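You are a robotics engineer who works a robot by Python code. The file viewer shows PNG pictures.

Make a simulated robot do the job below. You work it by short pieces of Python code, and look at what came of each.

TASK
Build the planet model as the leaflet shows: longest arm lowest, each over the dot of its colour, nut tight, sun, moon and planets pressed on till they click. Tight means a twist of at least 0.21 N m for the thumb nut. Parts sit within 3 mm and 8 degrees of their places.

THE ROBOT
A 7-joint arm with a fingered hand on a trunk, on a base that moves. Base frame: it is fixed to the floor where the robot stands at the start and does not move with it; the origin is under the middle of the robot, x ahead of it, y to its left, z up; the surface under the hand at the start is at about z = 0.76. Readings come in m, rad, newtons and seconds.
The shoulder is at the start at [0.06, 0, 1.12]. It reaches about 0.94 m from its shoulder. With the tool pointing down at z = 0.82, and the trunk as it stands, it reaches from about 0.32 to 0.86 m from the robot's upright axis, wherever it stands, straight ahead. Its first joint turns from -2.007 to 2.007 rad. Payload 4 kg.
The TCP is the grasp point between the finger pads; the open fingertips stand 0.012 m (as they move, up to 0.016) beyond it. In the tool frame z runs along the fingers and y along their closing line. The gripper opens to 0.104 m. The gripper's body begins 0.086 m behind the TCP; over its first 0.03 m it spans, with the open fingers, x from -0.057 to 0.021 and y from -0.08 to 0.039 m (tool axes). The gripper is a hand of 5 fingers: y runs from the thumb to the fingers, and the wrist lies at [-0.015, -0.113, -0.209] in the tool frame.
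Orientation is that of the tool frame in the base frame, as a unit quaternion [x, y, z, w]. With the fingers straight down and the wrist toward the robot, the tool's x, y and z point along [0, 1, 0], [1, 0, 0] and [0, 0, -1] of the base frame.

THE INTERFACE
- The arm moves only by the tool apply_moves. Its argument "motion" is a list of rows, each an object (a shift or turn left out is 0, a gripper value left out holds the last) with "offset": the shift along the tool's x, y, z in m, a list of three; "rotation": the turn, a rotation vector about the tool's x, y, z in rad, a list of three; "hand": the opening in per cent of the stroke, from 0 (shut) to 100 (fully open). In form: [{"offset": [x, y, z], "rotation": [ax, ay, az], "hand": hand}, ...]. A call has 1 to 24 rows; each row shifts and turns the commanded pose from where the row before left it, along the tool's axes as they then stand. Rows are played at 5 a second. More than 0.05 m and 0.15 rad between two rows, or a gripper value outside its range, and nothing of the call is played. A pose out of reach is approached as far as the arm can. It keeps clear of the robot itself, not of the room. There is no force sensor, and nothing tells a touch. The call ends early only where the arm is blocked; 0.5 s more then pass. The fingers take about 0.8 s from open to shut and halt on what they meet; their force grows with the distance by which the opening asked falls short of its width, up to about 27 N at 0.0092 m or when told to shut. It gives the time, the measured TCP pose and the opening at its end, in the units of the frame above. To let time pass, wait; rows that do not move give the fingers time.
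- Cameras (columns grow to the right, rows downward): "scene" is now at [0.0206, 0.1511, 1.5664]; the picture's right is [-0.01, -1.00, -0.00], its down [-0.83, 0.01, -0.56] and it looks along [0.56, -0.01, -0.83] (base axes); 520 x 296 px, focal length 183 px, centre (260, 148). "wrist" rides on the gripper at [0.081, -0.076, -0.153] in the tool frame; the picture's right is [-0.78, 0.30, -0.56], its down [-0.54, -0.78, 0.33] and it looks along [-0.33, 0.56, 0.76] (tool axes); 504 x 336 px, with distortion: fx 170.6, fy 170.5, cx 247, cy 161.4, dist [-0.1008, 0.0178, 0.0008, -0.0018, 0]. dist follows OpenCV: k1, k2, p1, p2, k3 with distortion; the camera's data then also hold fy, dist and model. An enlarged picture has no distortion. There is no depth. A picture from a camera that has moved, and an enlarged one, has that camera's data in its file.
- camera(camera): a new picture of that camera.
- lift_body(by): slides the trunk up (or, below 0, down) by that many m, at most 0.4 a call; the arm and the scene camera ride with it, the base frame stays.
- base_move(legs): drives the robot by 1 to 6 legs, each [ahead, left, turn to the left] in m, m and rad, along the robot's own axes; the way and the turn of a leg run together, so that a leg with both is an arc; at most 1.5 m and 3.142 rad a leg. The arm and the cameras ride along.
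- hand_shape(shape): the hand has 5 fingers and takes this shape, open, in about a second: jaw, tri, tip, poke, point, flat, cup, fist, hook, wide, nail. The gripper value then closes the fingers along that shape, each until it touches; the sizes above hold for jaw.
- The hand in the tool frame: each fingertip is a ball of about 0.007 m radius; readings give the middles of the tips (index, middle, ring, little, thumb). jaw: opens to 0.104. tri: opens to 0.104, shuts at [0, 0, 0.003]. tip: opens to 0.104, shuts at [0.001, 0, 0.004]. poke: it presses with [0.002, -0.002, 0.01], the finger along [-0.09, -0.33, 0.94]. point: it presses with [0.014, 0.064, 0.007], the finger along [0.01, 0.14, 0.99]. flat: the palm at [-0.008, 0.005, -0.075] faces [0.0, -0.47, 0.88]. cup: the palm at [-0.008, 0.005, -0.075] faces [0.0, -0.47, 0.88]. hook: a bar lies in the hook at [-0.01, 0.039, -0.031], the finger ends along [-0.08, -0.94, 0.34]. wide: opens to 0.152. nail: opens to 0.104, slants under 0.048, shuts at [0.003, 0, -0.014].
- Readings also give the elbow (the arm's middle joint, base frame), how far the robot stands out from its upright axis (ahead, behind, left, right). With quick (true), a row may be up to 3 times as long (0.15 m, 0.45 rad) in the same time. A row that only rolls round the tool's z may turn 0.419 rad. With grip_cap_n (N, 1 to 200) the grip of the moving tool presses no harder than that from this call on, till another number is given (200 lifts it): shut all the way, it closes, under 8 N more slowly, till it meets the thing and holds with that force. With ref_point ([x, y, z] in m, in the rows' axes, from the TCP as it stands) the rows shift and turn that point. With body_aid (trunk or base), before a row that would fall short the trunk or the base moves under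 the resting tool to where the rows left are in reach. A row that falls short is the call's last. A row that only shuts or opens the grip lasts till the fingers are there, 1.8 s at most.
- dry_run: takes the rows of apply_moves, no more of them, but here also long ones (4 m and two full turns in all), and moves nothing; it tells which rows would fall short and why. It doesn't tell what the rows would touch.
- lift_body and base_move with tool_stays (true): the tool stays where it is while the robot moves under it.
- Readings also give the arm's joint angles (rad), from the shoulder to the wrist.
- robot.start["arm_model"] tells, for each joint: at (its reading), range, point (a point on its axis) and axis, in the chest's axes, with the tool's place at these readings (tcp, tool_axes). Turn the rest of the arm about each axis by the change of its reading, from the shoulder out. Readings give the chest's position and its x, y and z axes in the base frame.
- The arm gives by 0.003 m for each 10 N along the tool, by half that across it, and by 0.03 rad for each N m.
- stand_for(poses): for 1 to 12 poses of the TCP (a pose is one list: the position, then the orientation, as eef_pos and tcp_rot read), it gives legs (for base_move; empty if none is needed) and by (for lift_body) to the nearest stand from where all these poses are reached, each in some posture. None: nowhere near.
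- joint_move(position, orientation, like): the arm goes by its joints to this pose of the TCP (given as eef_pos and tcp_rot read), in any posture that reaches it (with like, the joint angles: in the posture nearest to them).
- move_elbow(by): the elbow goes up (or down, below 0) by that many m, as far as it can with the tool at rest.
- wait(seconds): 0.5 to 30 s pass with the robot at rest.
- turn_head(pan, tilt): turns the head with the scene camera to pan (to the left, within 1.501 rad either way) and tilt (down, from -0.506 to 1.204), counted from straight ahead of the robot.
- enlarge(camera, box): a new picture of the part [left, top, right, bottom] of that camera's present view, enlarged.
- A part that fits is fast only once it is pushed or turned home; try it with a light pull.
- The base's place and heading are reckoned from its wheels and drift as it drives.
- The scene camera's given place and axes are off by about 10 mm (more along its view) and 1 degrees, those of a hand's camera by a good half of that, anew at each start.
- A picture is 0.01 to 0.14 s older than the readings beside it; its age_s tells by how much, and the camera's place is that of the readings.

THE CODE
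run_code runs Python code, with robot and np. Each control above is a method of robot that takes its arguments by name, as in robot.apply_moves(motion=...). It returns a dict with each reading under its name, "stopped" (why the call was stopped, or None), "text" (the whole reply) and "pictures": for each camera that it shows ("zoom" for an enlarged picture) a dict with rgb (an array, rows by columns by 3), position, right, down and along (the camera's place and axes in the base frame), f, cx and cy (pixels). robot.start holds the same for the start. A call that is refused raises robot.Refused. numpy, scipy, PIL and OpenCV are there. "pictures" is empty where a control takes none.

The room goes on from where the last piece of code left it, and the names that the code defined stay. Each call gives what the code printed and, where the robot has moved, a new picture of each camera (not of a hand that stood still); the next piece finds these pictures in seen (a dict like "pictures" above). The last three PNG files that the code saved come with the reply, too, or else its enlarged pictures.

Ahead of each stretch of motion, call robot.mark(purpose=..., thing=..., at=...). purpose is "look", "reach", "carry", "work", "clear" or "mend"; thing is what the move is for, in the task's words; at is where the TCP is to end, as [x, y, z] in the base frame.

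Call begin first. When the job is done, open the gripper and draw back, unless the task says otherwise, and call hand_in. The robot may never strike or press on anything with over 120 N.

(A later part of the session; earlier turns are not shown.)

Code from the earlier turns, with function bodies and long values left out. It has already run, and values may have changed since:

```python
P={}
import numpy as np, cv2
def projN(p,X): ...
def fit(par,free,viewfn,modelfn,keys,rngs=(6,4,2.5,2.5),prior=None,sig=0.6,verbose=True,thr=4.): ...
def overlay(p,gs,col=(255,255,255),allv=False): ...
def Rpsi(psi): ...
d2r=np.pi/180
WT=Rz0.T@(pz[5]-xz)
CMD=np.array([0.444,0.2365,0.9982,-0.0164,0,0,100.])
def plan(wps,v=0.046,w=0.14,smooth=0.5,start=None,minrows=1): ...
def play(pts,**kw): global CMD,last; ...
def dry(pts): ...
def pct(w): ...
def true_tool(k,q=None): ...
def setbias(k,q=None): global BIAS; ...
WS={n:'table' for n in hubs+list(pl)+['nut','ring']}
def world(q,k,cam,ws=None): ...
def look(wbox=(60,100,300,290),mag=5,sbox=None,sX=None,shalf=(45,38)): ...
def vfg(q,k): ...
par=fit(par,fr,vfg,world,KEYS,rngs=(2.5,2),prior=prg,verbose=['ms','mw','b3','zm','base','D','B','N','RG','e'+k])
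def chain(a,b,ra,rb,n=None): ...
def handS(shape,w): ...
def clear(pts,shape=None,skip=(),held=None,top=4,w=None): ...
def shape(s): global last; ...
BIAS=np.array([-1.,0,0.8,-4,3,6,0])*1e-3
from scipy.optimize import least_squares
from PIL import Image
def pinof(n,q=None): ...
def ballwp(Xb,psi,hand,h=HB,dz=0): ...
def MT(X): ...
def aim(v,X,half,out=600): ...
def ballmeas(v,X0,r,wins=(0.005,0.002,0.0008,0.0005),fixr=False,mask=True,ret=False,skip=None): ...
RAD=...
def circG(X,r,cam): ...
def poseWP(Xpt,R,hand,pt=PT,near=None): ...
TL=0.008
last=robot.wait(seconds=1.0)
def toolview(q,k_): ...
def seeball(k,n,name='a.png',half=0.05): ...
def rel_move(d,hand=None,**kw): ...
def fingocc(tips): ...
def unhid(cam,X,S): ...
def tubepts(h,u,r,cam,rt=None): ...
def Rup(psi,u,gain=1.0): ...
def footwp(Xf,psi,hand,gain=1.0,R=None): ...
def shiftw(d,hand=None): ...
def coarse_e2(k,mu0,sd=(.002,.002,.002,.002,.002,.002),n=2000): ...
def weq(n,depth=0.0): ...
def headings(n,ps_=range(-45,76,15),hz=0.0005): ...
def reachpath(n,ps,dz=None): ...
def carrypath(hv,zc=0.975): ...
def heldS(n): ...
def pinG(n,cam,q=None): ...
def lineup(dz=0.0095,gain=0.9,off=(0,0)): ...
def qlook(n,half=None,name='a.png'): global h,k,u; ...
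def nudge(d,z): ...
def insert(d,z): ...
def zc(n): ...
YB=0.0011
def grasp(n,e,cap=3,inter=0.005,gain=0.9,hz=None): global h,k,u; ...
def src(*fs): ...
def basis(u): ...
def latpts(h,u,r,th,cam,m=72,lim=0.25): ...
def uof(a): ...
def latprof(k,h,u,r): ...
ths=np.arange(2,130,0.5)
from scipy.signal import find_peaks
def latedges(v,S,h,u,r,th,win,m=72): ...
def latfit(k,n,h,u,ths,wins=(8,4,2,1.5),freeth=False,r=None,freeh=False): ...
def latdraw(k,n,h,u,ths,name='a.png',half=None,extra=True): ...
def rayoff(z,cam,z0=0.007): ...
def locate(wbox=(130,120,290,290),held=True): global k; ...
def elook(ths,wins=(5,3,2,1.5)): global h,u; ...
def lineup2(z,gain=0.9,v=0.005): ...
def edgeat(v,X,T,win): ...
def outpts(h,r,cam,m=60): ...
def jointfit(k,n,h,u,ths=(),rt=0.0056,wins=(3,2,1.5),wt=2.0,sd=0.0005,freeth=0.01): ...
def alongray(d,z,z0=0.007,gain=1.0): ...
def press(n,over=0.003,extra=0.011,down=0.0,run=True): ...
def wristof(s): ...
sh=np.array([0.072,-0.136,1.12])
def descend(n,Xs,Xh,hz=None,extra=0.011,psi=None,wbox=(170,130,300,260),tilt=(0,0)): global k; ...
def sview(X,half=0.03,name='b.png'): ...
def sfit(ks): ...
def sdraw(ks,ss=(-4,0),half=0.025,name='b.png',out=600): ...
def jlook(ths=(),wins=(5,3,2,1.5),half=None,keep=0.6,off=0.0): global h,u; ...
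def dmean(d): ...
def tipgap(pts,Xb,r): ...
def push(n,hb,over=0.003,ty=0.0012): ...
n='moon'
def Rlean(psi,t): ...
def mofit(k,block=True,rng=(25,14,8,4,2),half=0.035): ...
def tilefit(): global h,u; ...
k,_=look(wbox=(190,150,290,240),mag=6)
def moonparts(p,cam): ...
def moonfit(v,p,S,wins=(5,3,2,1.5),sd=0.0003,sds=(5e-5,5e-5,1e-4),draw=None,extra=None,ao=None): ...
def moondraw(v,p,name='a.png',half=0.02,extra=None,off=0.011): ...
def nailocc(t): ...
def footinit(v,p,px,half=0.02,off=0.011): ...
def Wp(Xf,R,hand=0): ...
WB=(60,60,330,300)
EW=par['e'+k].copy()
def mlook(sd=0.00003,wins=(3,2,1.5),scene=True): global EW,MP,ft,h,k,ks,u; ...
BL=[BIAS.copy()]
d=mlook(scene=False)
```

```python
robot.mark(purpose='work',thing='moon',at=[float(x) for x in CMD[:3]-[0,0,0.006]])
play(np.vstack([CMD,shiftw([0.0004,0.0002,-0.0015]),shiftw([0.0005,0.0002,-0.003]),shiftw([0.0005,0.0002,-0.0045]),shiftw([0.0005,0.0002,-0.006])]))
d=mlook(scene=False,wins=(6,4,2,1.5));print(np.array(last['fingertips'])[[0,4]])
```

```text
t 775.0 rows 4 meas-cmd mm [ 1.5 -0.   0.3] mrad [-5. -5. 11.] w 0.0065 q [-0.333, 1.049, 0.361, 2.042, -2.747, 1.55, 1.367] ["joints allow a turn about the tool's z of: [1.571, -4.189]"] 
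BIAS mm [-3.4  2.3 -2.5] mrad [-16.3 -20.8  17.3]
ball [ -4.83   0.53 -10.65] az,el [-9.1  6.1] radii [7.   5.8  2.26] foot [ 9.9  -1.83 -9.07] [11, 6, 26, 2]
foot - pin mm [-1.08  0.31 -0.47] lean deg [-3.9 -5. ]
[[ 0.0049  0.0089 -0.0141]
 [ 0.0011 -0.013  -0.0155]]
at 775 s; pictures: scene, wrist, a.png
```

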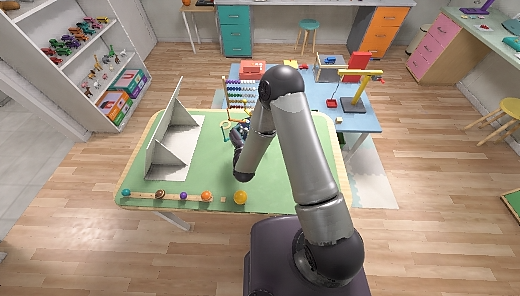

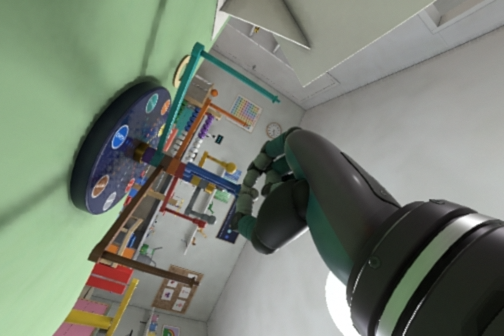

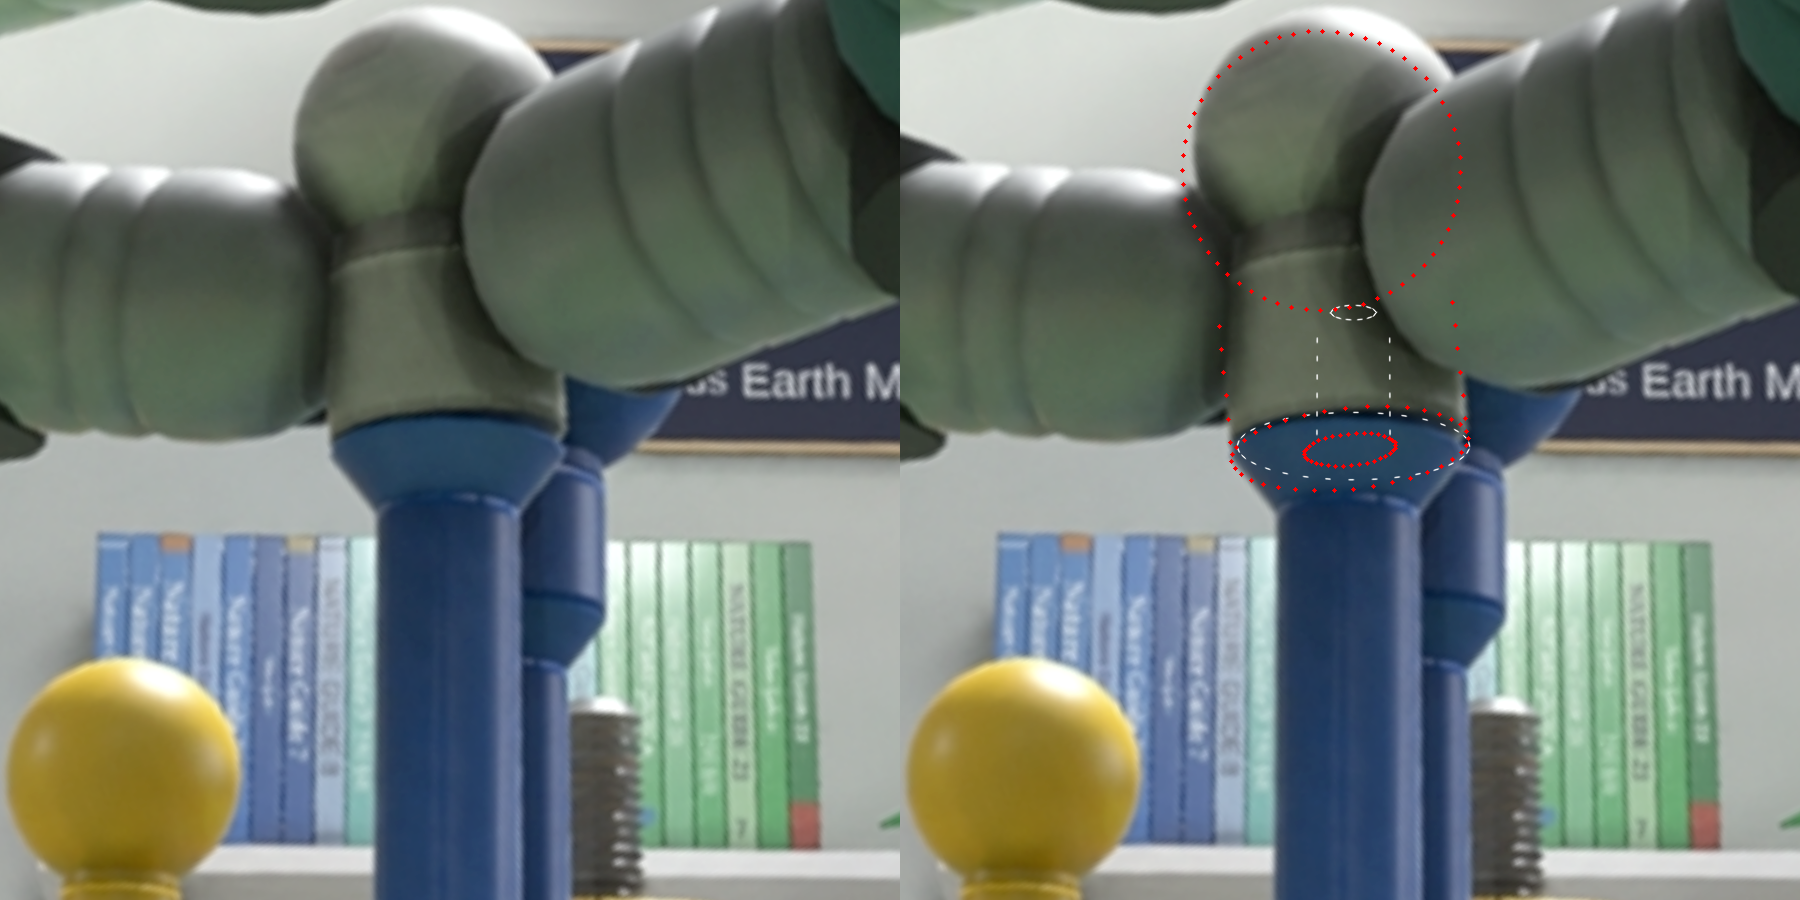

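```python
def moonpos(k):
    v=vfg(par,k);X0=pinof(n)+[0,0,0.015];X,R=true_tool(k)
    a,d,ni=ballmeas(v,X0+[0,0,0.0005],0.007,wins=(0.002,0.001,0.0006,0.0005),mask=False,fixr=True,skip=lambda th:(th>5.35)|(th<2.6))
    w=v['position']-X0;t=-(w[:2]@a[:2])/(a[:2]@a[:2]);Xa=v['position']+a*t;print('moon high by %.2f, beside'%((Xa[2]-X0[2])*1e3),np.round((Xa-X0)[:2]*1e3,2),ni)
    c=aim(v,pinof(n)+[0,0,0.008],0.02,900);c['rgb']=np.clip((c['rgb']/255)**0.75*255*1.05,0,255).astype(np.uint8)
    Image.fromarray(np.hstack([c['rgb'],overlay(c,pinG(n,c['position'])+[circG(X0,0.007,c['position'])],allv=True)])).save('a.png')
def wloc():
    global k,EW
    k,_=look(wbox=WB,mag=6);par['e'+k]=EW.copy();par['e'+k]=coarse_e2(k,EW);e0=EW.copy()
    par.update(fit(par,{'e'+k:0.02},vfg,world,[k],rngs=(10,6,4,3,2),verbose=False,prior=lambda q:(q['e'+k]-e0)/np.array([.003]*3+[.006]*3),thr=3));setbias(k);EW=par['e'+k].copy()
moonpos(k)
play(np.vstack([CMD,shiftw([0.0001,-0.0002,-0.0012]),shiftw([0.0002,-0.0003,-0.0025])]))
wloc();moonpos(k);print(np.array(last['fingertips'])[[0,4]])
```

```text
moon high by -0.39, beside [0.23 1.94] 22
t 775.6 rows 2 meas-cmd mm [ 0.7 -0.4  1. ] mrad [-7. -6. 13.] w 0.0067 q [-0.333, 1.056, 0.358, 2.037, -2.749, 1.552, 1.368] ["joints allow a turn about the tool's z of: [1.571, -4.189]"] 
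BIAS mm [-3.2  2.1 -2.5] mrad [-16.4 -20.   17. ]
moon high by -0.26, beside [0.02 0.17] 44
[[ 0.0049  0.0089 -0.0141]
 [ 0.0011 -0.013  -0.0155]]
at 776 s; pictures: scene, wrist, a.png
```

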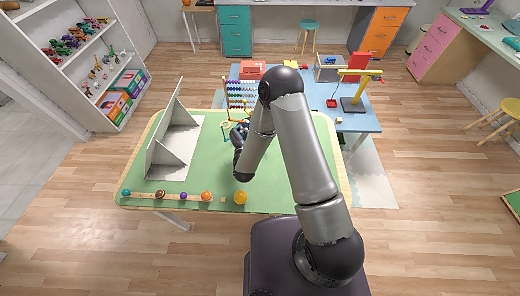

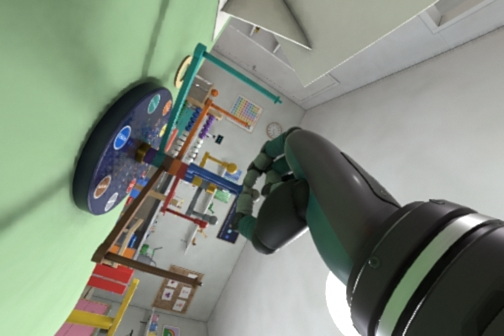

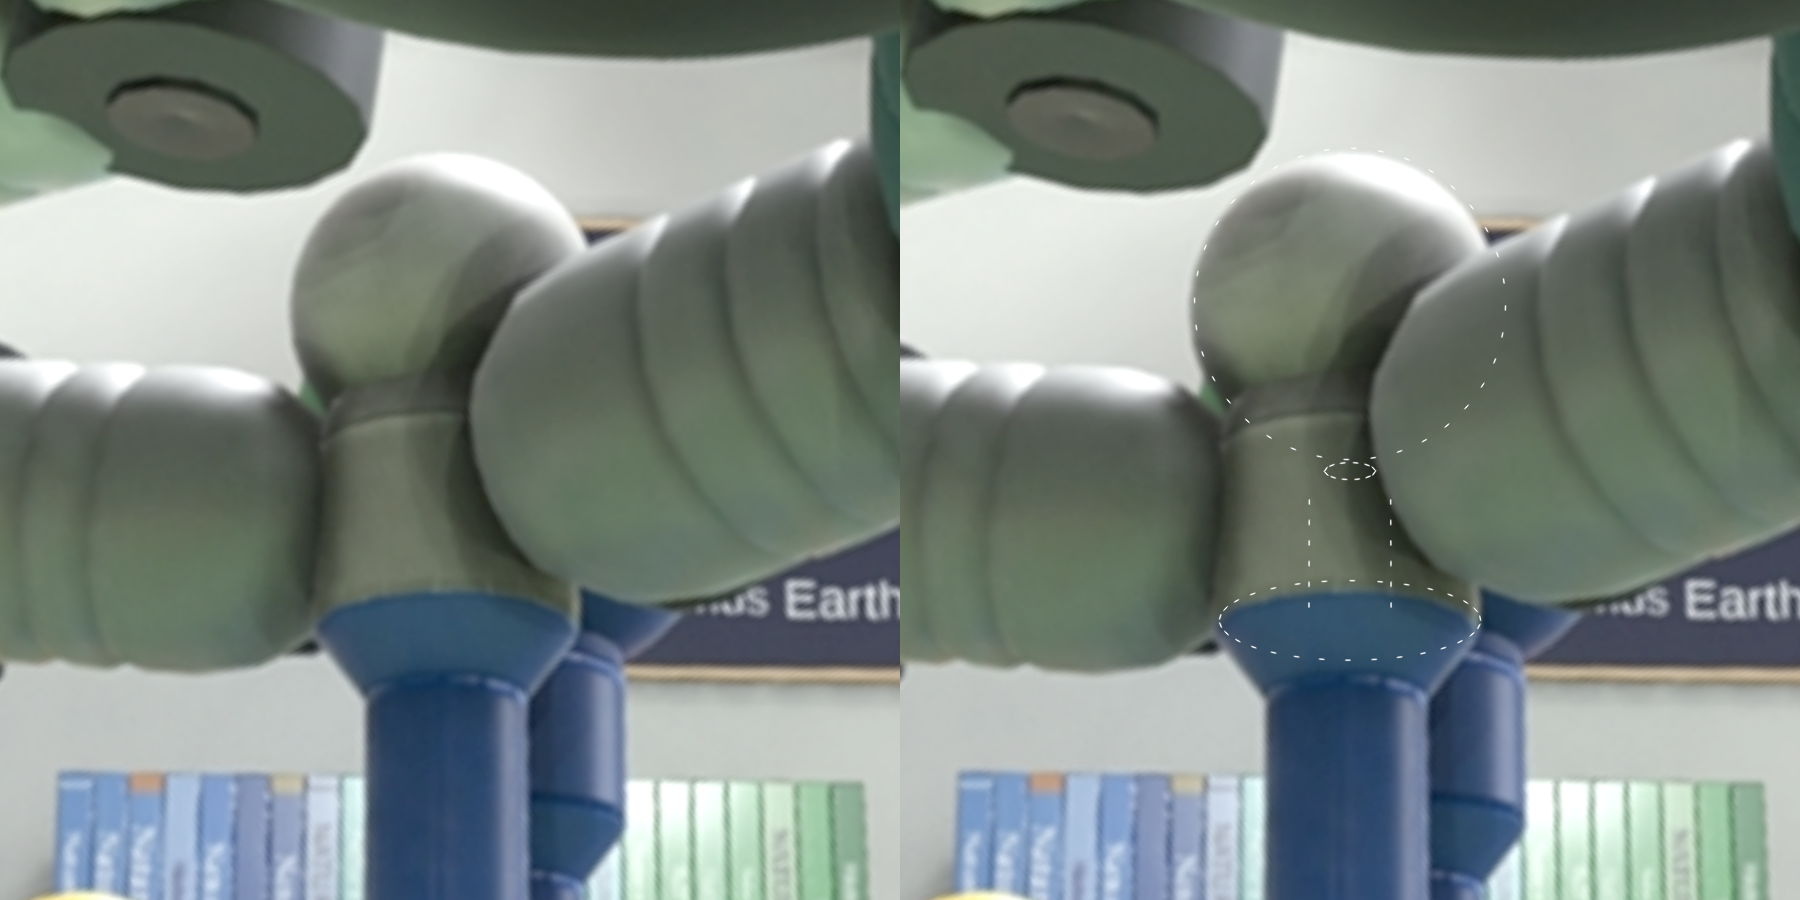

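```python
play(np.vstack([CMD,shiftw([0,0,0.0015]),shiftw([0,0,0.0035]),shiftw([0,0,0.006])]),grip_cap_n=2)
wloc();moonpos(k);print(np.array(last['fingertips'])[[0,4]])
```

```text
t 776.6 rows 3 meas-cmd mm [ 1.7 -0.  -2.4] mrad [-7. -6. 13.] w 0.0067 q [-0.333, 1.044, 0.361, 2.044, -2.745, 1.548, 1.365] ["joints allow a turn about the tool's z of: [1.571, -4.189]"] 
BIAS mm [-3.6  2.4 -5.7] mrad [-15.  -20.6  18.6]
moon high by -1.41, beside [0.1  0.77] 20
[[ 0.0049  0.0089 -0.0141]
 [ 0.0027 -0.013  -0.0154]]
at 777 s; pictures: scene, wrist, a.png
```

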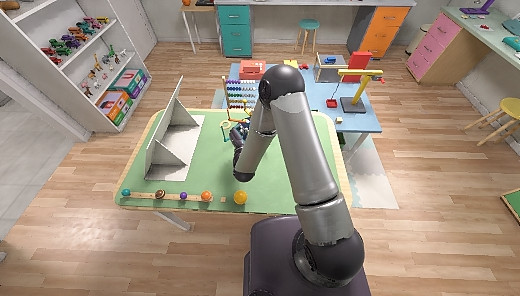

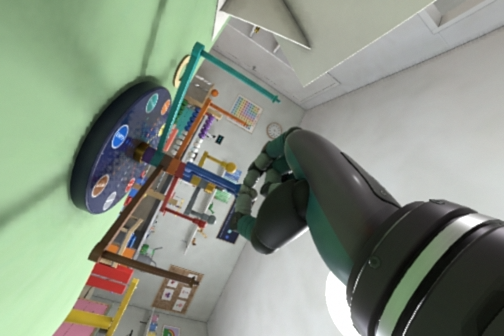

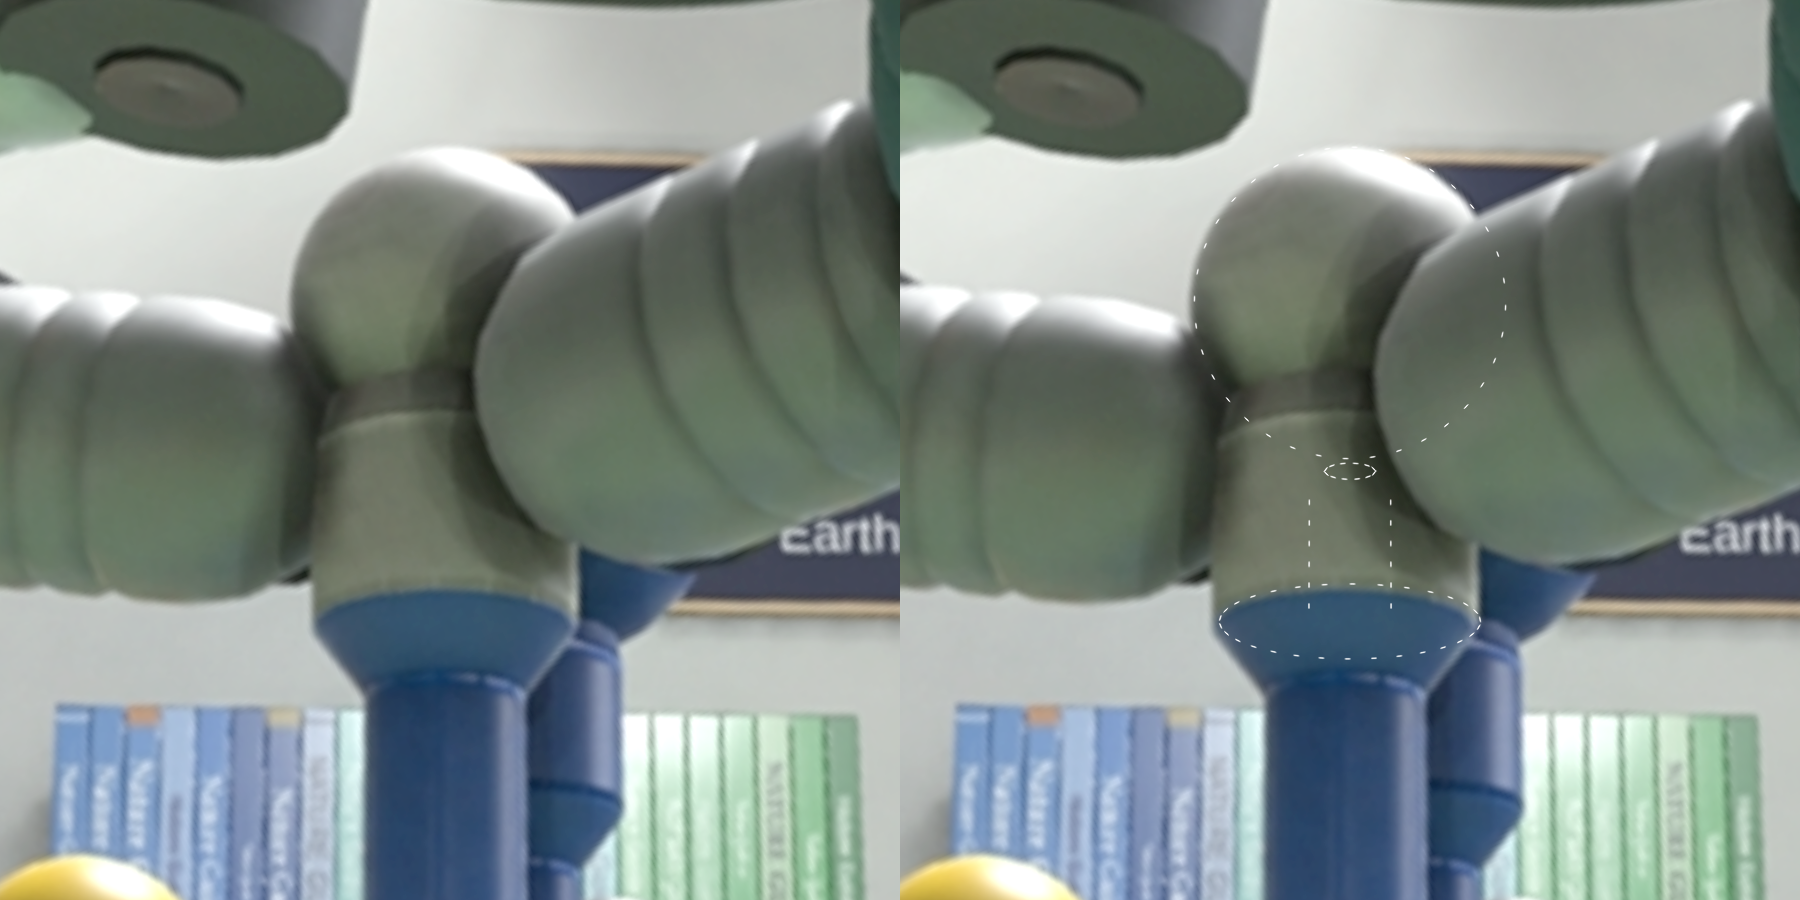

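```python
WS['moon']='on';par['moon']=np.r_[pinof('moon')+[0,0,0.015],0.007]
n='Jupiter';print(par[n],pinof(n),weq(n));headings(n,ps_=range(-60,106,15))
for p in (0,20,40,60,80):
    R=Rpsi(p*d2r);X=pinof(n)+[0,0,0.039];print(p,np.round(X+R@WT,2),'%.3f'%np.linalg.norm(X+R@WT-sh),'cam az',p+133)
```

```text
[0.3051 0.2325 0.8041 0.022 ] [0.7066 0.1625 0.9171] (np.float64(0.04331221674653658), np.float64(0.0004837052723966553))
Jupiter pick  [(-60, 47), (-45, 57), (-30, 63), (-15, 67), (0, 70), (15, 64), (30, 55), (45, 47), (60, 41), (75, 39), (90, 40), (105, 40)]
Jupiter place [(-60, 36), (-45, 37), (-30, 42), (-15, 45), (0, 47), (15, 48), (30, 49), (45, 54), (60, 53), (75, 43), (90, 35), (105, 32)]
0 [0.59 0.15 1.17] 0.595 cam az 133
20 [0.61 0.11 1.17] 0.589 cam az 153
40 [0.63 0.08 1.17] 0.599 cam az 173
60 [0.66 0.06 1.17] 0.623 cam az 193
80 [0.7  0.05 1.17] 0.658 cam az 213
at 777 s; pictures: none, as the robot has not moved
```

```python
ps=30*d2r;w,yb=weq(n);B0=BIAS.copy()
o=CMD.copy();o[6]=22;a=rel_move([-0.012,0,-0.03],28);BIAS[:]=[0.001,0.001,0,-0.005,0,0,0]
hv=ballwp(par[n],ps,90,h=[0.0003,yb,0.002],dz=0.055)
b=CMD+0.3*(hv-CMD);b[:3]=[0.48,0.115,0.96];b[6]=45;c_=CMD+0.85*(hv-CMD);c_[:3]=[0.34,0.205,0.91];c_[6]=75
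pts=np.vstack([CMD,o,plan([a,b,c_,hv],start=o,v=0.035,w=0.125,smooth=0.5)]);clear(pts[2:],top=6);clear(np.vstack([hv,hv]),shape='tri',w=0.104);dry(pts);print(np.round(pts[:6,:3]-CMD[:3],4))
```

```text
clear (15 rows): thumb-moon 2mm@0.0; index-moon 6mm@0.0; thumb-blue 7mm@0.0; index-blue 11mm@0.0; curl-moon 13mm@0.0; index-Earth 16mm@0.0
clear (1 rows): index-Jupiter 50mm@0.0; thumb-Jupiter 51mm@0.0; curl-Jupiter 70mm@0.0; index-Neptune 74mm@0.0
dry: every row is in reach
fingertips at the last pose, as now bent (base frame): [[0.312, 0.241, 0.875], [0.307, 0.223, 0.913], [0.313, 0.208, 0.921], [0.318, 0.197, 0.927], [0.293, 0.229, 0.876]]
[[ 0.      0.      0.    ]
 [ 0.      0.      0.    ]
 [ 0.      0.      0.    ]
 [-0.0129  0.0071  0.0076]
 [-0.0332  0.0187  0.0165]
 [-0.0506  0.0293  0.0205]]
at 777 s; pictures: scene, wrist
```

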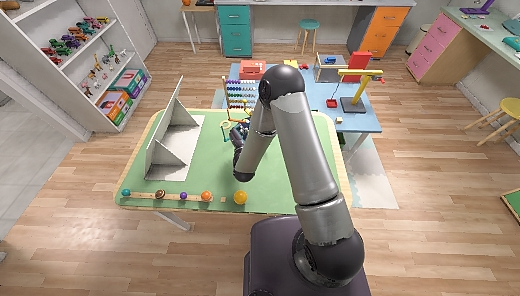

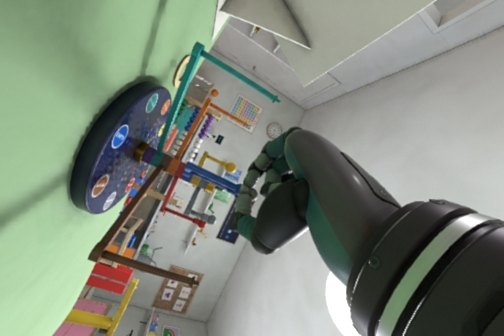

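```python
pts[1:3,6]=26
robot.mark(purpose='clear',thing='moon',at=[float(x) for x in pts[4][:3]]);
pts=np.vstack([pts[:2],pts[3:]])
play(pts[:2],grip_cap_n=4)
robot.mark(purpose='reach',thing='Jupiter',at=[float(x) for x in par[n][:3]])
play(pts[1:]);shape('tri')
k,_=look(wbox=(130,100,290,290),mag=6);Xs,Xh=seeball(k,n,half=0.05)
```

```text
t 777.9 rows 1 meas-cmd mm [ 0.3 -0.   0.3] mrad [-2. -6. 10.] w 0.0279 q [-0.332, 1.042, 0.361, 2.046, -2.745, 1.546, 1.365] ["joints allow a turn about the tool's z of: [1.571, -4.189]"] 
t 781.5 rows 15 meas-cmd mm [ 5.5 -1.4  1.8] mrad [-11.  -3.   2.] w 0.0947 q [-0.244, 1.073, 1.07, 2.145, -2.086, 1.107, 2.065] ["joints allow a turn about the tool's z of: [3.316, -4.712]"] 
Jupiter 75 by size [0.3071 0.2335 0.8048] by height [0.3075 0.2334 0.8041] in tool [ 3.4  1.8 59.2] [ 3.2  2.1 59.9]
at 782 s; pictures: scene, wrist, a.png
```

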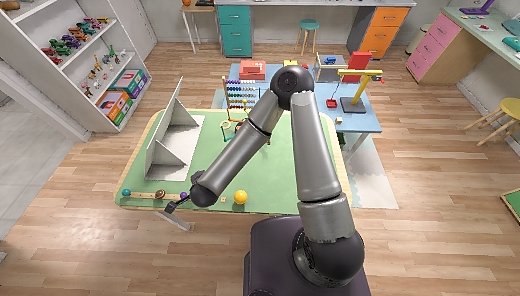

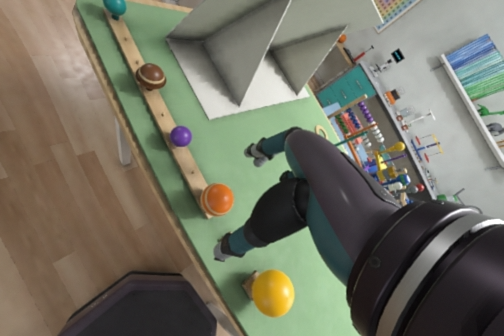

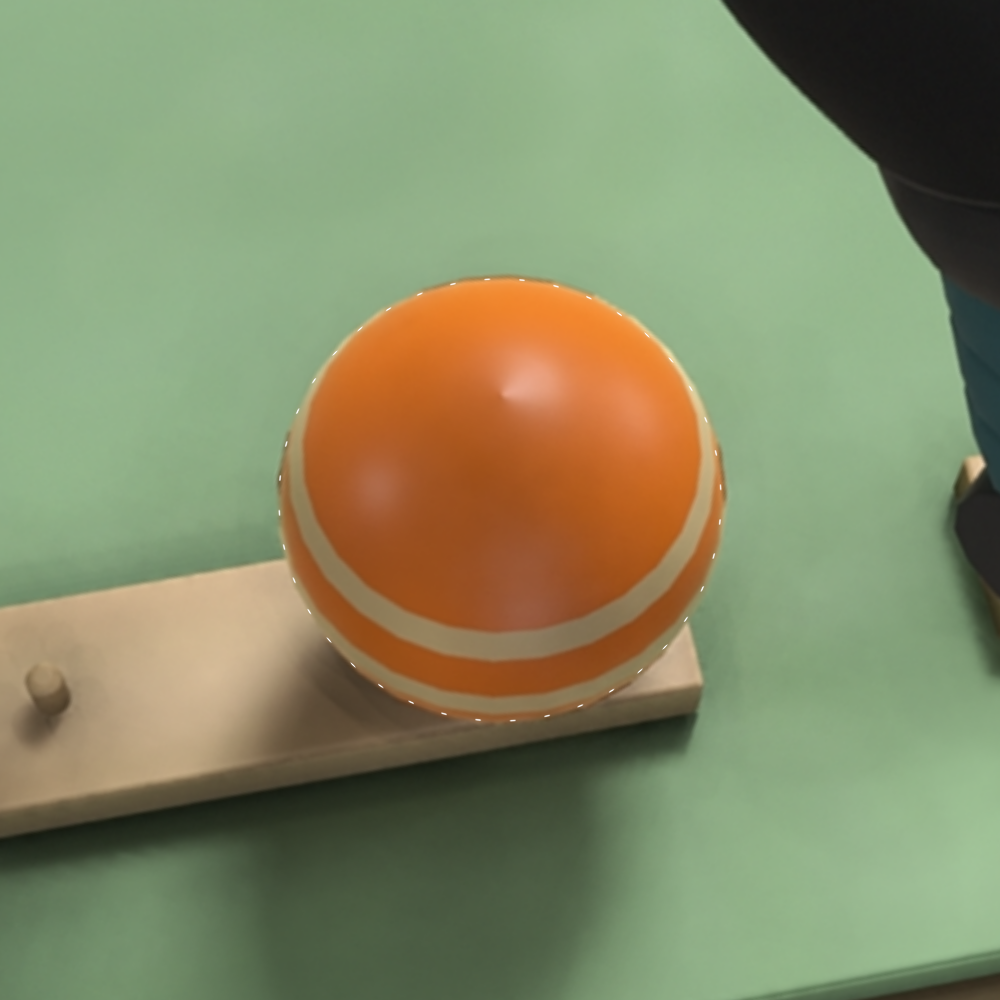

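```python
X,R=true_tool(k);h=R.T@(Xh-X);u=R.T@[0,0,-1.]
pr=latprof(k,h,u,RAD[n]);g=np.linalg.norm(np.gradient(pr,axis=0),axis=1);pk,_=find_peaks(np.nan_to_num(g),height=5);print([(float(ths[i]),round(float(g[i]),1)) for i in pk])
def rgrasp(psi,lean): s=np.sin(lean);return Rup(psi,uof([0.73*s,-0.68*s]))
def descend2(n,Xm,R,hz,extra=0.011,wbox=(150,120,310,270),ths=(),up=0.02):
    global k
    w,yb=weq(n);yb+=YB;par[n][:2]=Xm[:2];setbias(k);BIAS[:2]=0.2*BIAS[:2]+0.8*np.array([0.001,0.0008]);BIAS[2]=0.3*BIAS[2]-0.0003;BIAS[3:]=0
    g=poseWP(Xm,R,pct(w+extra),pt=np.array([0.0003,yb,hz]));a=g.copy();a[:3]-=R[:,2]*up;a[6]=min(CMD[6],pct(w+0.02))
    pts=plan([a,g],v=0.017,w=0.08,smooth=0.35);clear(pts,skip=(n,));tipgap(pts,Xm,RAD[n]);return pts
HZB=0.004
pts=descend2(n,(Xs+Xh)/2,rgrasp(ps,12*d2r),HZB);dry(pts)
```

```text
[(59.0, 14.9), (68.5, 16.4), (83.5, 10.8), (94.5, 6.5)]
BIAS mm [ 3.5 -1.2  2.9] mrad [-9.1 -4.3  1.9]
clear (5 rows): index-Neptune 56mm@5.0; curl-sun 85mm@5.0; thumb-sun 89mm@5.0; palm-Neptune 96mm@5.0
gap to the planet [48, 41, 29, 17, 7, 4]
dry: every row is in reach
fingertips at the last pose, as now bent (base frame): [[0.35, 0.268, 0.81], [0.356, 0.253, 0.811], [0.301, 0.213, 0.864], [0.304, 0.203, 0.872], [0.255, 0.204, 0.797]]
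at 782 s; pictures: scene, wrist
```

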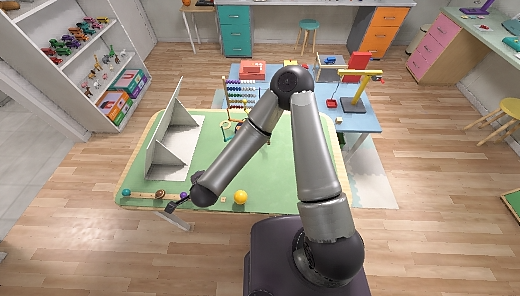

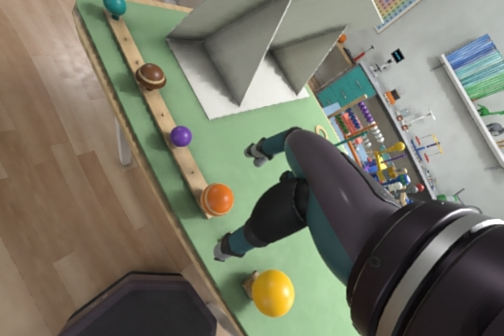

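```python
play(pts)
THJ=np.radians([59,68.5,83.5,94.5])
def pregrasp(n,hz,ths=(),wbox=(150,120,310,280),r=None):
    global k,h,u
    w,yb=weq(n);yb+=YB;k,_=look(wbox=wbox,mag=6);Xs,Xh=seeball(k,n,half=RAD[n]+0.025);X,R=true_tool(k);h=R.T@(0.5*Xs+0.5*Xh-X);u0=R.T@[0,0,-1.]
    h,u=jointfit(k,n,h,u0,ths,rt=0.0058,freeth=0.05);print('upright would be',np.round(np.degrees(np.arcsin(u0[:2])),1));latdraw(k,n,h,u,ths,extra=False,name='b.png',half=RAD[n]+0.015)
    e=h-[0.0003,yb,hz];print('off by',np.round(e*1e3,1),np.array(last['fingertips'])[[0,1,4]].tolist());return e
e=pregrasp(n,HZB,THJ)
```

```text
t 784.0 rows 5 meas-cmd mm [ 3.4  2.6 -0.8] mrad [-6. -2.  7.] w 0.0557 q [-0.48, 1.227, 0.883, 2.086, -2.271, 1.34, 2.218] ["joints allow a turn about the tool's z of: [1.222, -4.363]"] 
Jupiter 62 by size [0.3077 0.234  0.8057] by height [0.3093 0.2335 0.8041] in tool [-1.4  1.6  2. ] [-2.3  2.5  3.9]
w297 h [-1.83  2.16  2.94] lean [ 9.3 -8.4] r 22.10 rt 5.45 [59.6 68.7 83.6 94.8] [43, 10, 34, 32, 27, 21]
upright would be [ 8.6 -7.9]
off by [-2.1  0.6 -1.1] [[0.0091, 0.0346, 0.0042], [-0.0087, 0.0347, 0.0041], [-0.0004, -0.034, 0.0032]]
at 784 s; pictures: scene, wrist, a.png, b.png
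```

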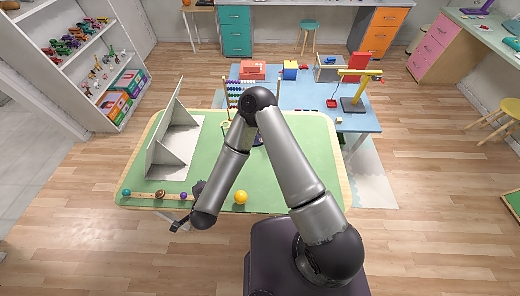

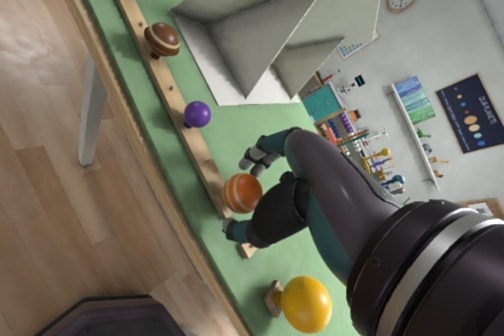

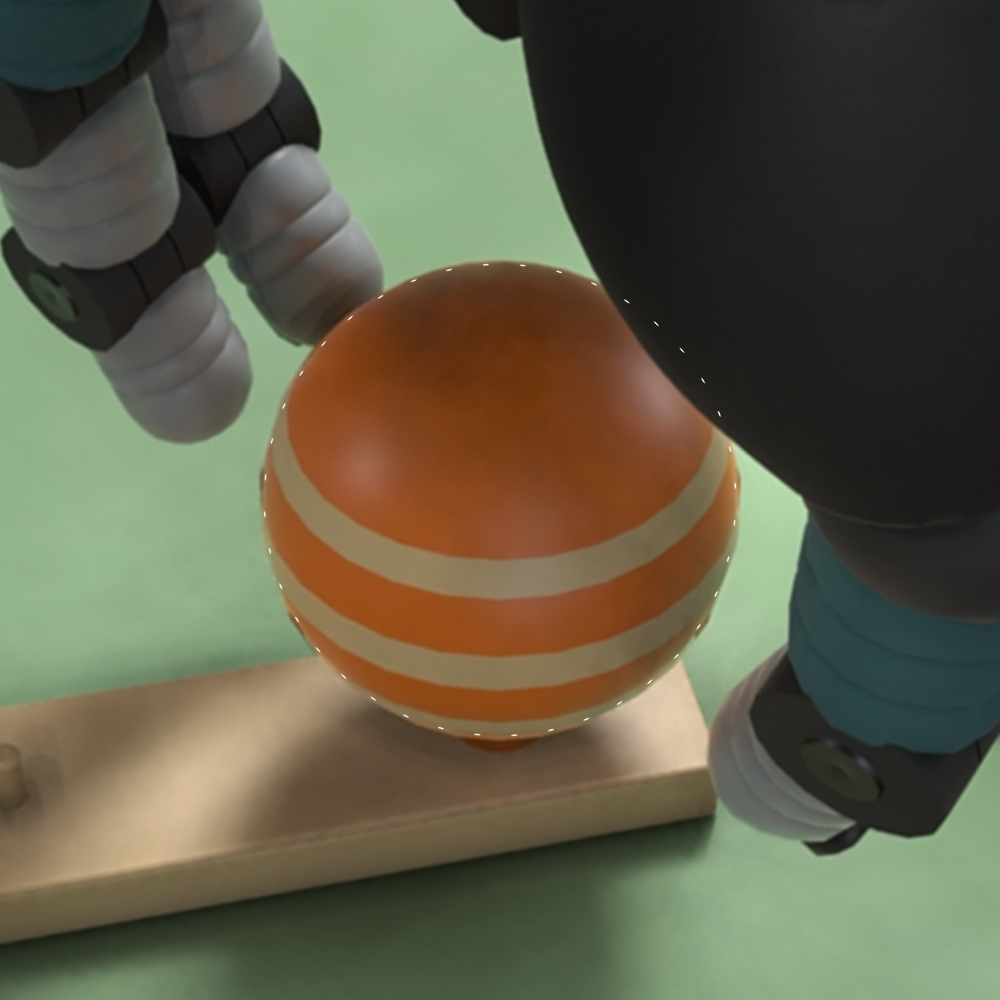

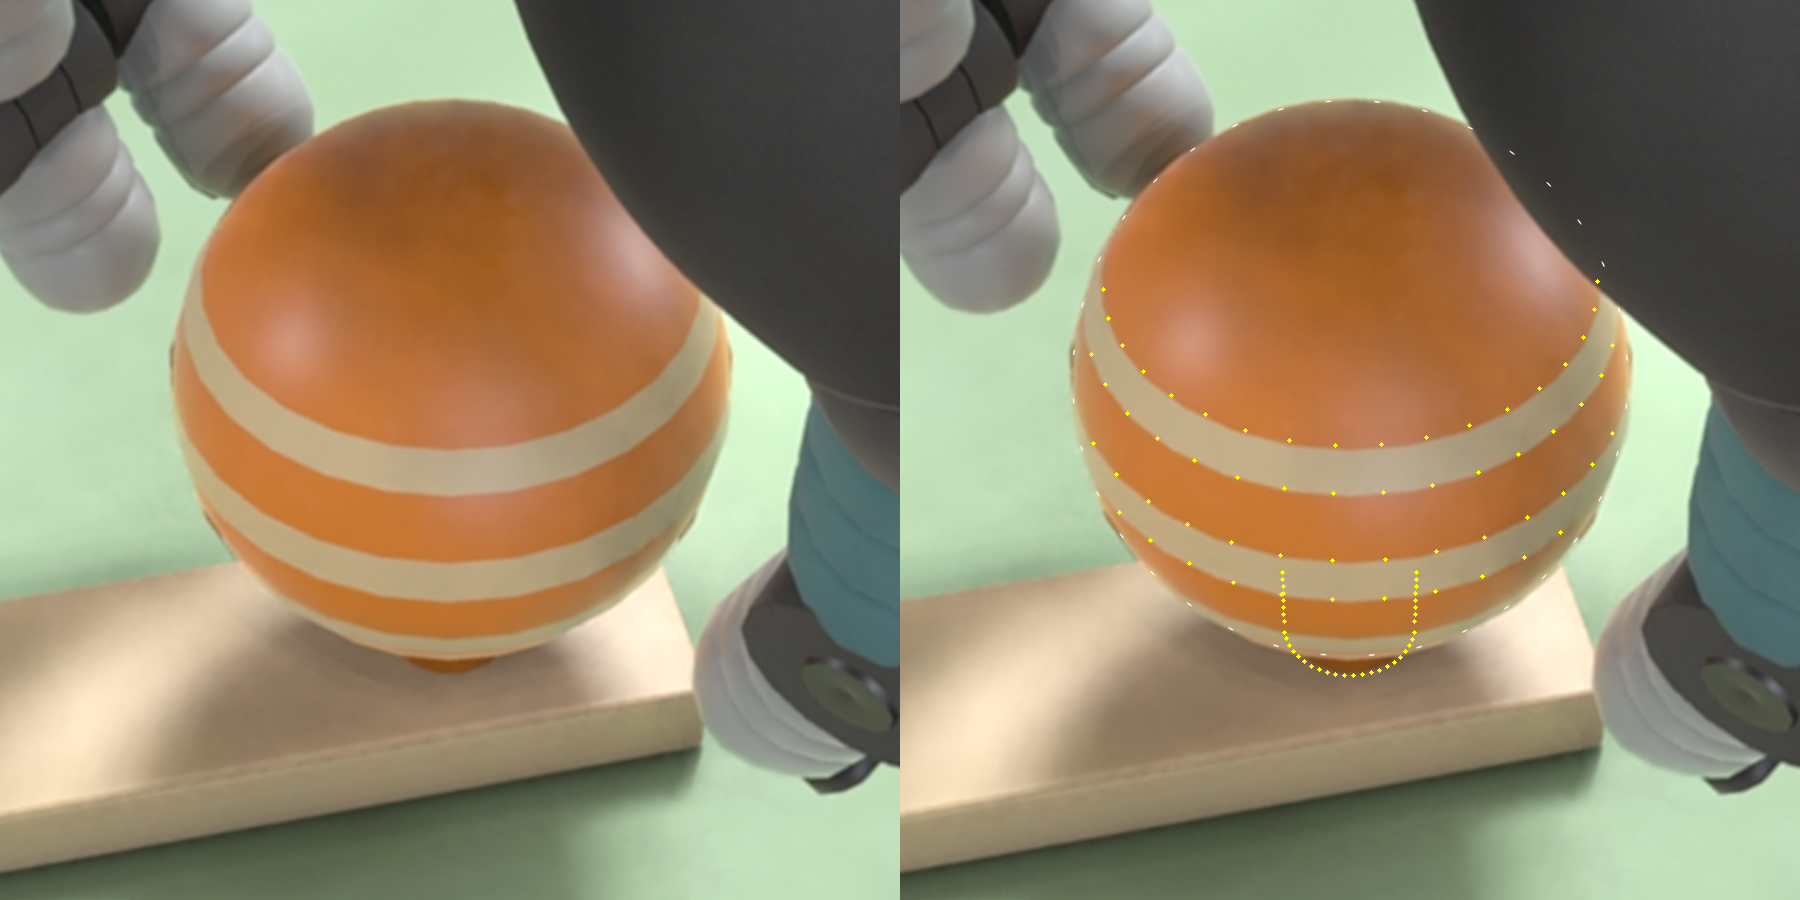

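```python
THJ=np.radians([59.6,68.7,83.6,94.8,111])
def grasp2(n,e,cap=4,inter=0.0045,gain=0.9,ths=(),wbox=(150,120,310,280)):
    global k,h,u
    w,yb=weq(n);s1=rel_move(gain*np.array(e),pct(w+0.005));s2=s1.copy();s2[6]=pct(w-inter)
    play(np.vstack([CMD,s1,s1,s2,s2]),grip_cap_n=cap);print(np.array(last['fingertips'])[[0,1,4]].tolist())
    k,_=look(wbox=wbox,mag=6);h=h-gain*np.array(e);vt=toolview(par,k);a,d,ni=ballmeas(vt,h,RAD[n],wins=(0.004,0.0012,0.0006,0.0005),mask=False);print('by size',np.round((vt['position']+a*d)*1e3,2),ni)
    h=vt['position']+a*((h-vt['position'])@a);t=np.array(P[k]['tips'])[[0,1,4]];print('tip gaps',np.round((np.linalg.norm(t-h,axis=1)-RAD[n]-0.007)*1e3,1))
    h,u=jointfit(k,n,h,u,ths,rt=0.0057,wins=(8,5,3,2,1.5));latdraw(k,n,h,u,ths,extra=False,half=RAD[n]+0.015)
grasp2(n,e,ths=THJ[:4])
```

```text
t 785.8 rows 4 meas-cmd mm [ 3.1  3.  -0.3] mrad [-6. -2.  7.] w 0.0409 q [-0.473, 1.222, 0.885, 2.089, -2.271, 1.337, 2.217] ["joints allow a turn about the tool's z of: [1.222, -4.363]"] 
[[0.0098, 0.0288, 0.0037], [-0.0085, 0.0275, 0.0033], [-0.0003, -0.0255, 0.0027]]
by size [1.26 2.29 2.74] 80
tip gaps [-1.4 -2.6 -0.7]
w298 h [0.72 2.69 3.69] lean [  8.6 -10.9] r 22.11 rt 5.11 [59.8 69.  83.8 94.9] [38, 11, 30, 30, 25, 19]
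at 789 s; pictures: scene, wrist, a.png
```

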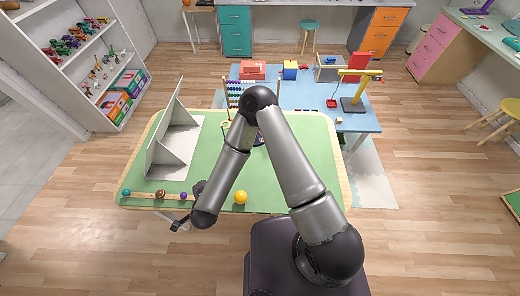

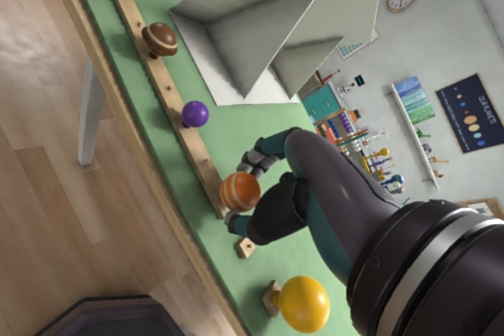

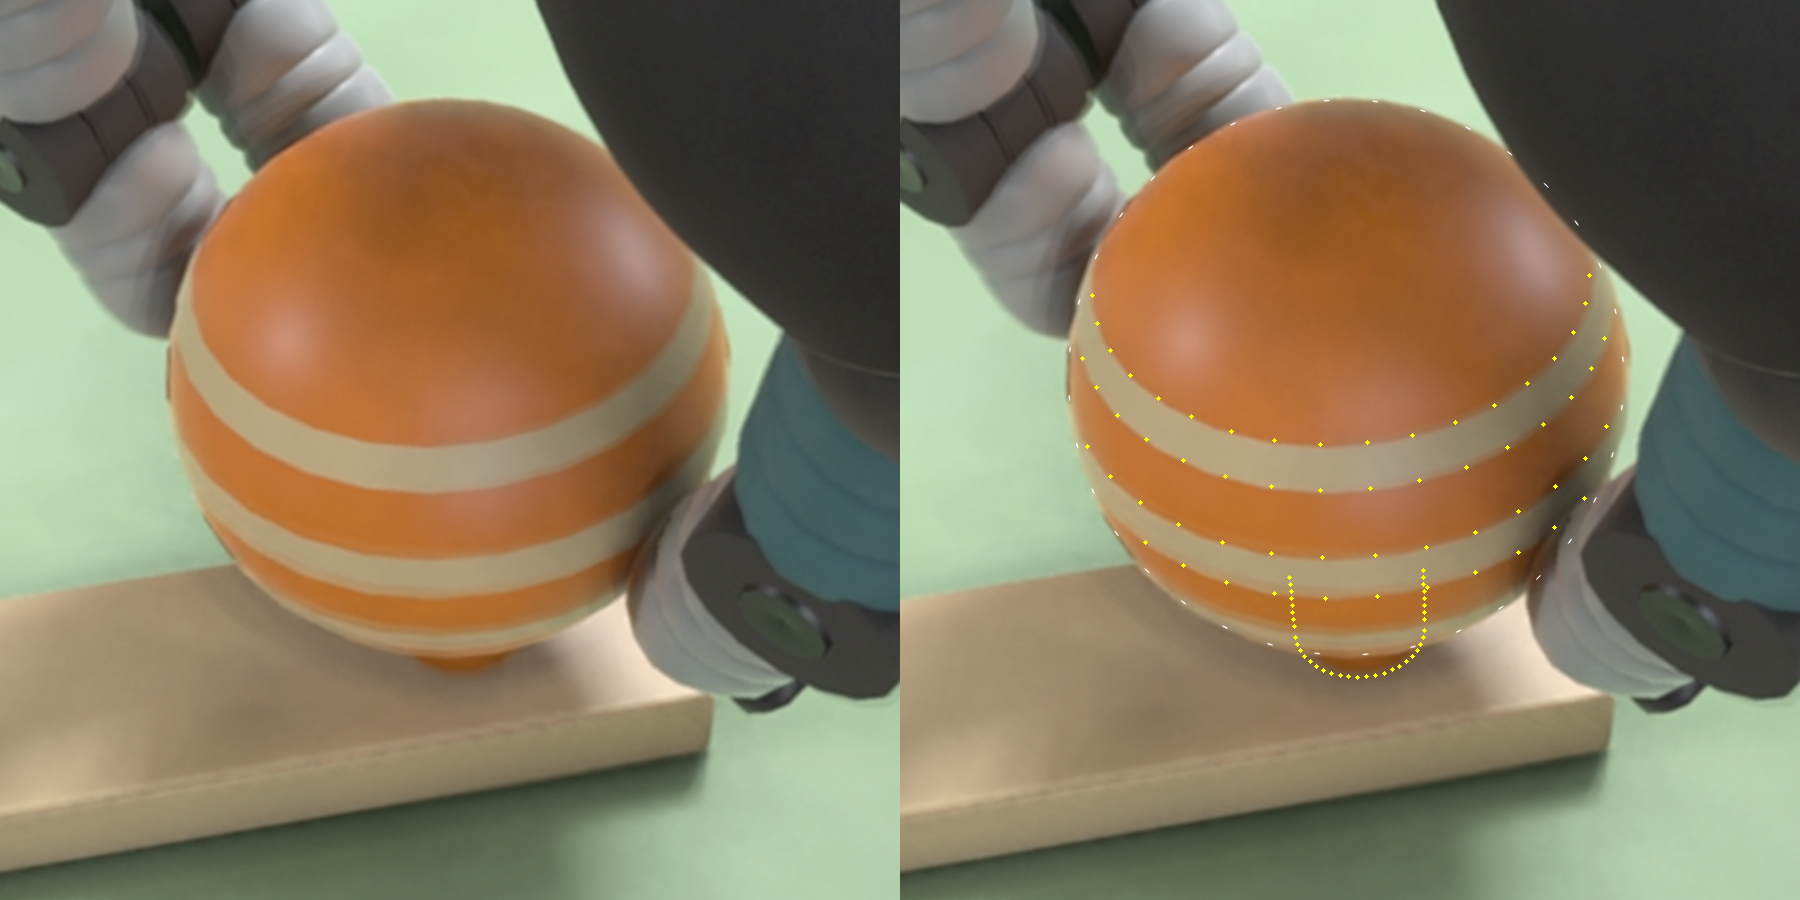

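```python
def jointfit(k,n,h,u,ths=(),rt=0.0058,wins=(3,2,1.5),wt=2.0,sd=0.0005,freeth=0.002,rs=0.0,fixu=False,ret=False,srt=0.00002,r0=None,sr=0.00005):
    "ball outline, painted circles and socket together; the depth stays near the given one"
    v=toolview(par,k);cam=v['position'];S=fingocc(P[k]['tips']);S=np.vstack([S,handS('tri',0.04)['thumb'][-8:]]);r=RAD[n];r0=r0 or r;h0=h.copy();u0=u.copy();a0=(h-cam)/np.linalg.norm(h-cam);th0=np.array(ths,float);p=np.r_[u[:2],h,r0,rt,th0]
    def parts(p):
        uu=uof(np.clip(p[:2],-.7,.7));o=[outpts(p[2:5],p[5],cam),tubepts(p[2:5],uu,r,cam,rt=p[6])];return o+[latpts(p[2:5],uu,r+rs,t,cam)[:2] for t in p[7:]]
    for win in wins:
        E=[];uu=uof(p[:2])
        for j,(X,T) in enumerate(parts(p)):
            ok=unhid(cam,X,S if j!=1 else np.vstack([S,np.r_[p[2:5],r+0.0004+rs]]))
            if j==0: ok&=unhid(cam,X+a0*0.03,chain(p[2:5]+uu*r*.8,p[2:5]+uu*(r+TL-.003),.006,.006))
            if j>1: ok&=latpts(p[2:5],uu,r,p[5+j],cam)[2]
            Q,gm=edgeat(v,X,T,win);ok&=gm>1.5;E.append((Q[ok],ok,np.sqrt(np.minimum(gm[ok],8)/8)*(wt if j==1 else 0.7 if j==0 else 1)))
        def res(p):
            out=[]
            for (X,T),(Q,ok,w) in zip(parts(p),E):
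                if ok.any(): uv=projN(v,X[ok]);t=projN(v,X[ok]+T[ok]*1e-4)-uv;t/=np.linalg.norm(t,axis=1,keepdims=True);out.append(((Q-uv)*np.c_[-t[:,1],t[:,0]]).sum(1)*w/0.35)
            o=np.concatenate(out);o=np.sign(o)*np.sqrt(np.log1p(o*o))
            return np.r_[o,(p[2:5]-h0)@a0/sd,(p[5]-r0)/sr,(p[6]-rt)/srt,(p[7:]-th0)/freeth,(p[:2]-u0[:2])/(1e-4 if fixu else 1)]
        p=least_squares(res,p,x_scale=np.r_[.01,.01,[1e-4]*5,[.01]*len(th0)]).x
    print(k,'h',np.round(p[2:5]*1e3,2),'lean',np.round(np.degrees(np.arcsin(p[:2])),1),'r %.2f rt %.2f'%(p[5]*1e3,p[6]*1e3),np.round(np.degrees(p[7:]),1),[int(e[1].sum()) for e in E],'cost %.1f'%(res(p)**2).sum())
    return p if ret else (p[2:5],uof(p[:2]))
X,R=true_tool('w297');h7=np.array([-1.83,2.16,2.94])*1e-3;u7=R.T@[0,0,-1.]
for rs_ in (0,0.0002,0.0004): p=jointfit('w297',n,h7,u7,THJ,rs=rs_,fixu=True,freeth=0.05,sd=0.00002,ret=True,sr=0.001,srt=0.001)
p=jointfit('w297',n,h7,u7,THJ,rs=0.0002,fixu=True,freeth=0.05,sd=0.00002,ret=True,sr=0.001);THJ=p[7:];JO=dict(rs=0.0002,r0=p[5])
jointfit('w297',n,h7,u7,THJ,sd=0.002,**JO)
h,u=jointfit(k,n,h,u,THJ,sd=0.002,**JO);latdraw(k,n,h,u,THJ,extra=False,half=RAD[n]+0.015)
WS[n]='hand';BIAS[:]=[-0.002,0.001,0,-0.016,0,0.002,0]
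hv=footwp(pinof(n)+[-0.005,0.002,0.017],ps,CMD[6],gain=1.0);pts=carrypath(hv,zc=1.0);clear(pts,held=heldS(n),top=6);dry(pts);print(np.round(hv,3))
```

```text
w297 h [-1.89  2.19  2.89] lean [ 8.6 -7.9] r 22.07 rt 5.91 [ 59.   68.2  83.1  94.3 109.5] [39, 10, 35, 33, 27, 21, 12] cost 113.8
w297 h [-1.87  2.16  2.92] lean [ 8.6 -7.9] r 22.08 rt 5.85 [ 58.7  67.7  82.4  93.3 107.8] [40, 10, 35, 33, 27, 21, 13] cost 80.2
w297 h [-1.82  2.1   2.98] lean [ 8.6 -7.9] r 22.15 rt 5.76 [ 58.2  67.1  81.5  92.2 112.7] [40, 8, 35, 32, 27, 21, 5] cost 86.2
w297 h [-1.85  2.13  2.94] lean [ 8.6 -7.9] r 22.11 rt 5.81 [ 58.6  67.6  82.2  93.1 107.5] [40, 10, 35, 33, 27, 21, 13] cost 79.3
w297 h [-1.76  2.07  2.73] lean [ 8.7 -7.8] r 22.07 rt 5.80 [ 58.6  67.6  82.2  93.1 107.5] [42, 10, 35, 33, 27, 21, 13] cost 77.9
w298 h [0.67 2.76 3.66] lean [  7.5 -10.1] r 22.12 rt 5.79 [ 58.6  67.6  82.3  93.1 107.5] [36, 10, 31, 27, 24, 19, 14] cost 105.8
clear (15 rows): HELD-orange 8mm@15.0; thumb-orange 39mm@15.0; index-orange 40mm@15.0; HELD-teal 41mm@11.3; index-Neptune 59mm@0.0; thumb-teal 61mm@12.0
dry: every row is in reach
fingertips at the last pose, as now bent (base frame): [[0.722, 0.182, 0.966], [0.73, 0.166, 0.968], [0.696, 0.137, 1.029], [0.7, 0.126, 1.035], [0.68, 0.146, 0.959]]
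[ 0.701  0.162  0.967  0.54  -0.026 -0.22  37.319]
at 792 s; pictures: scene, wrist, a.png
```

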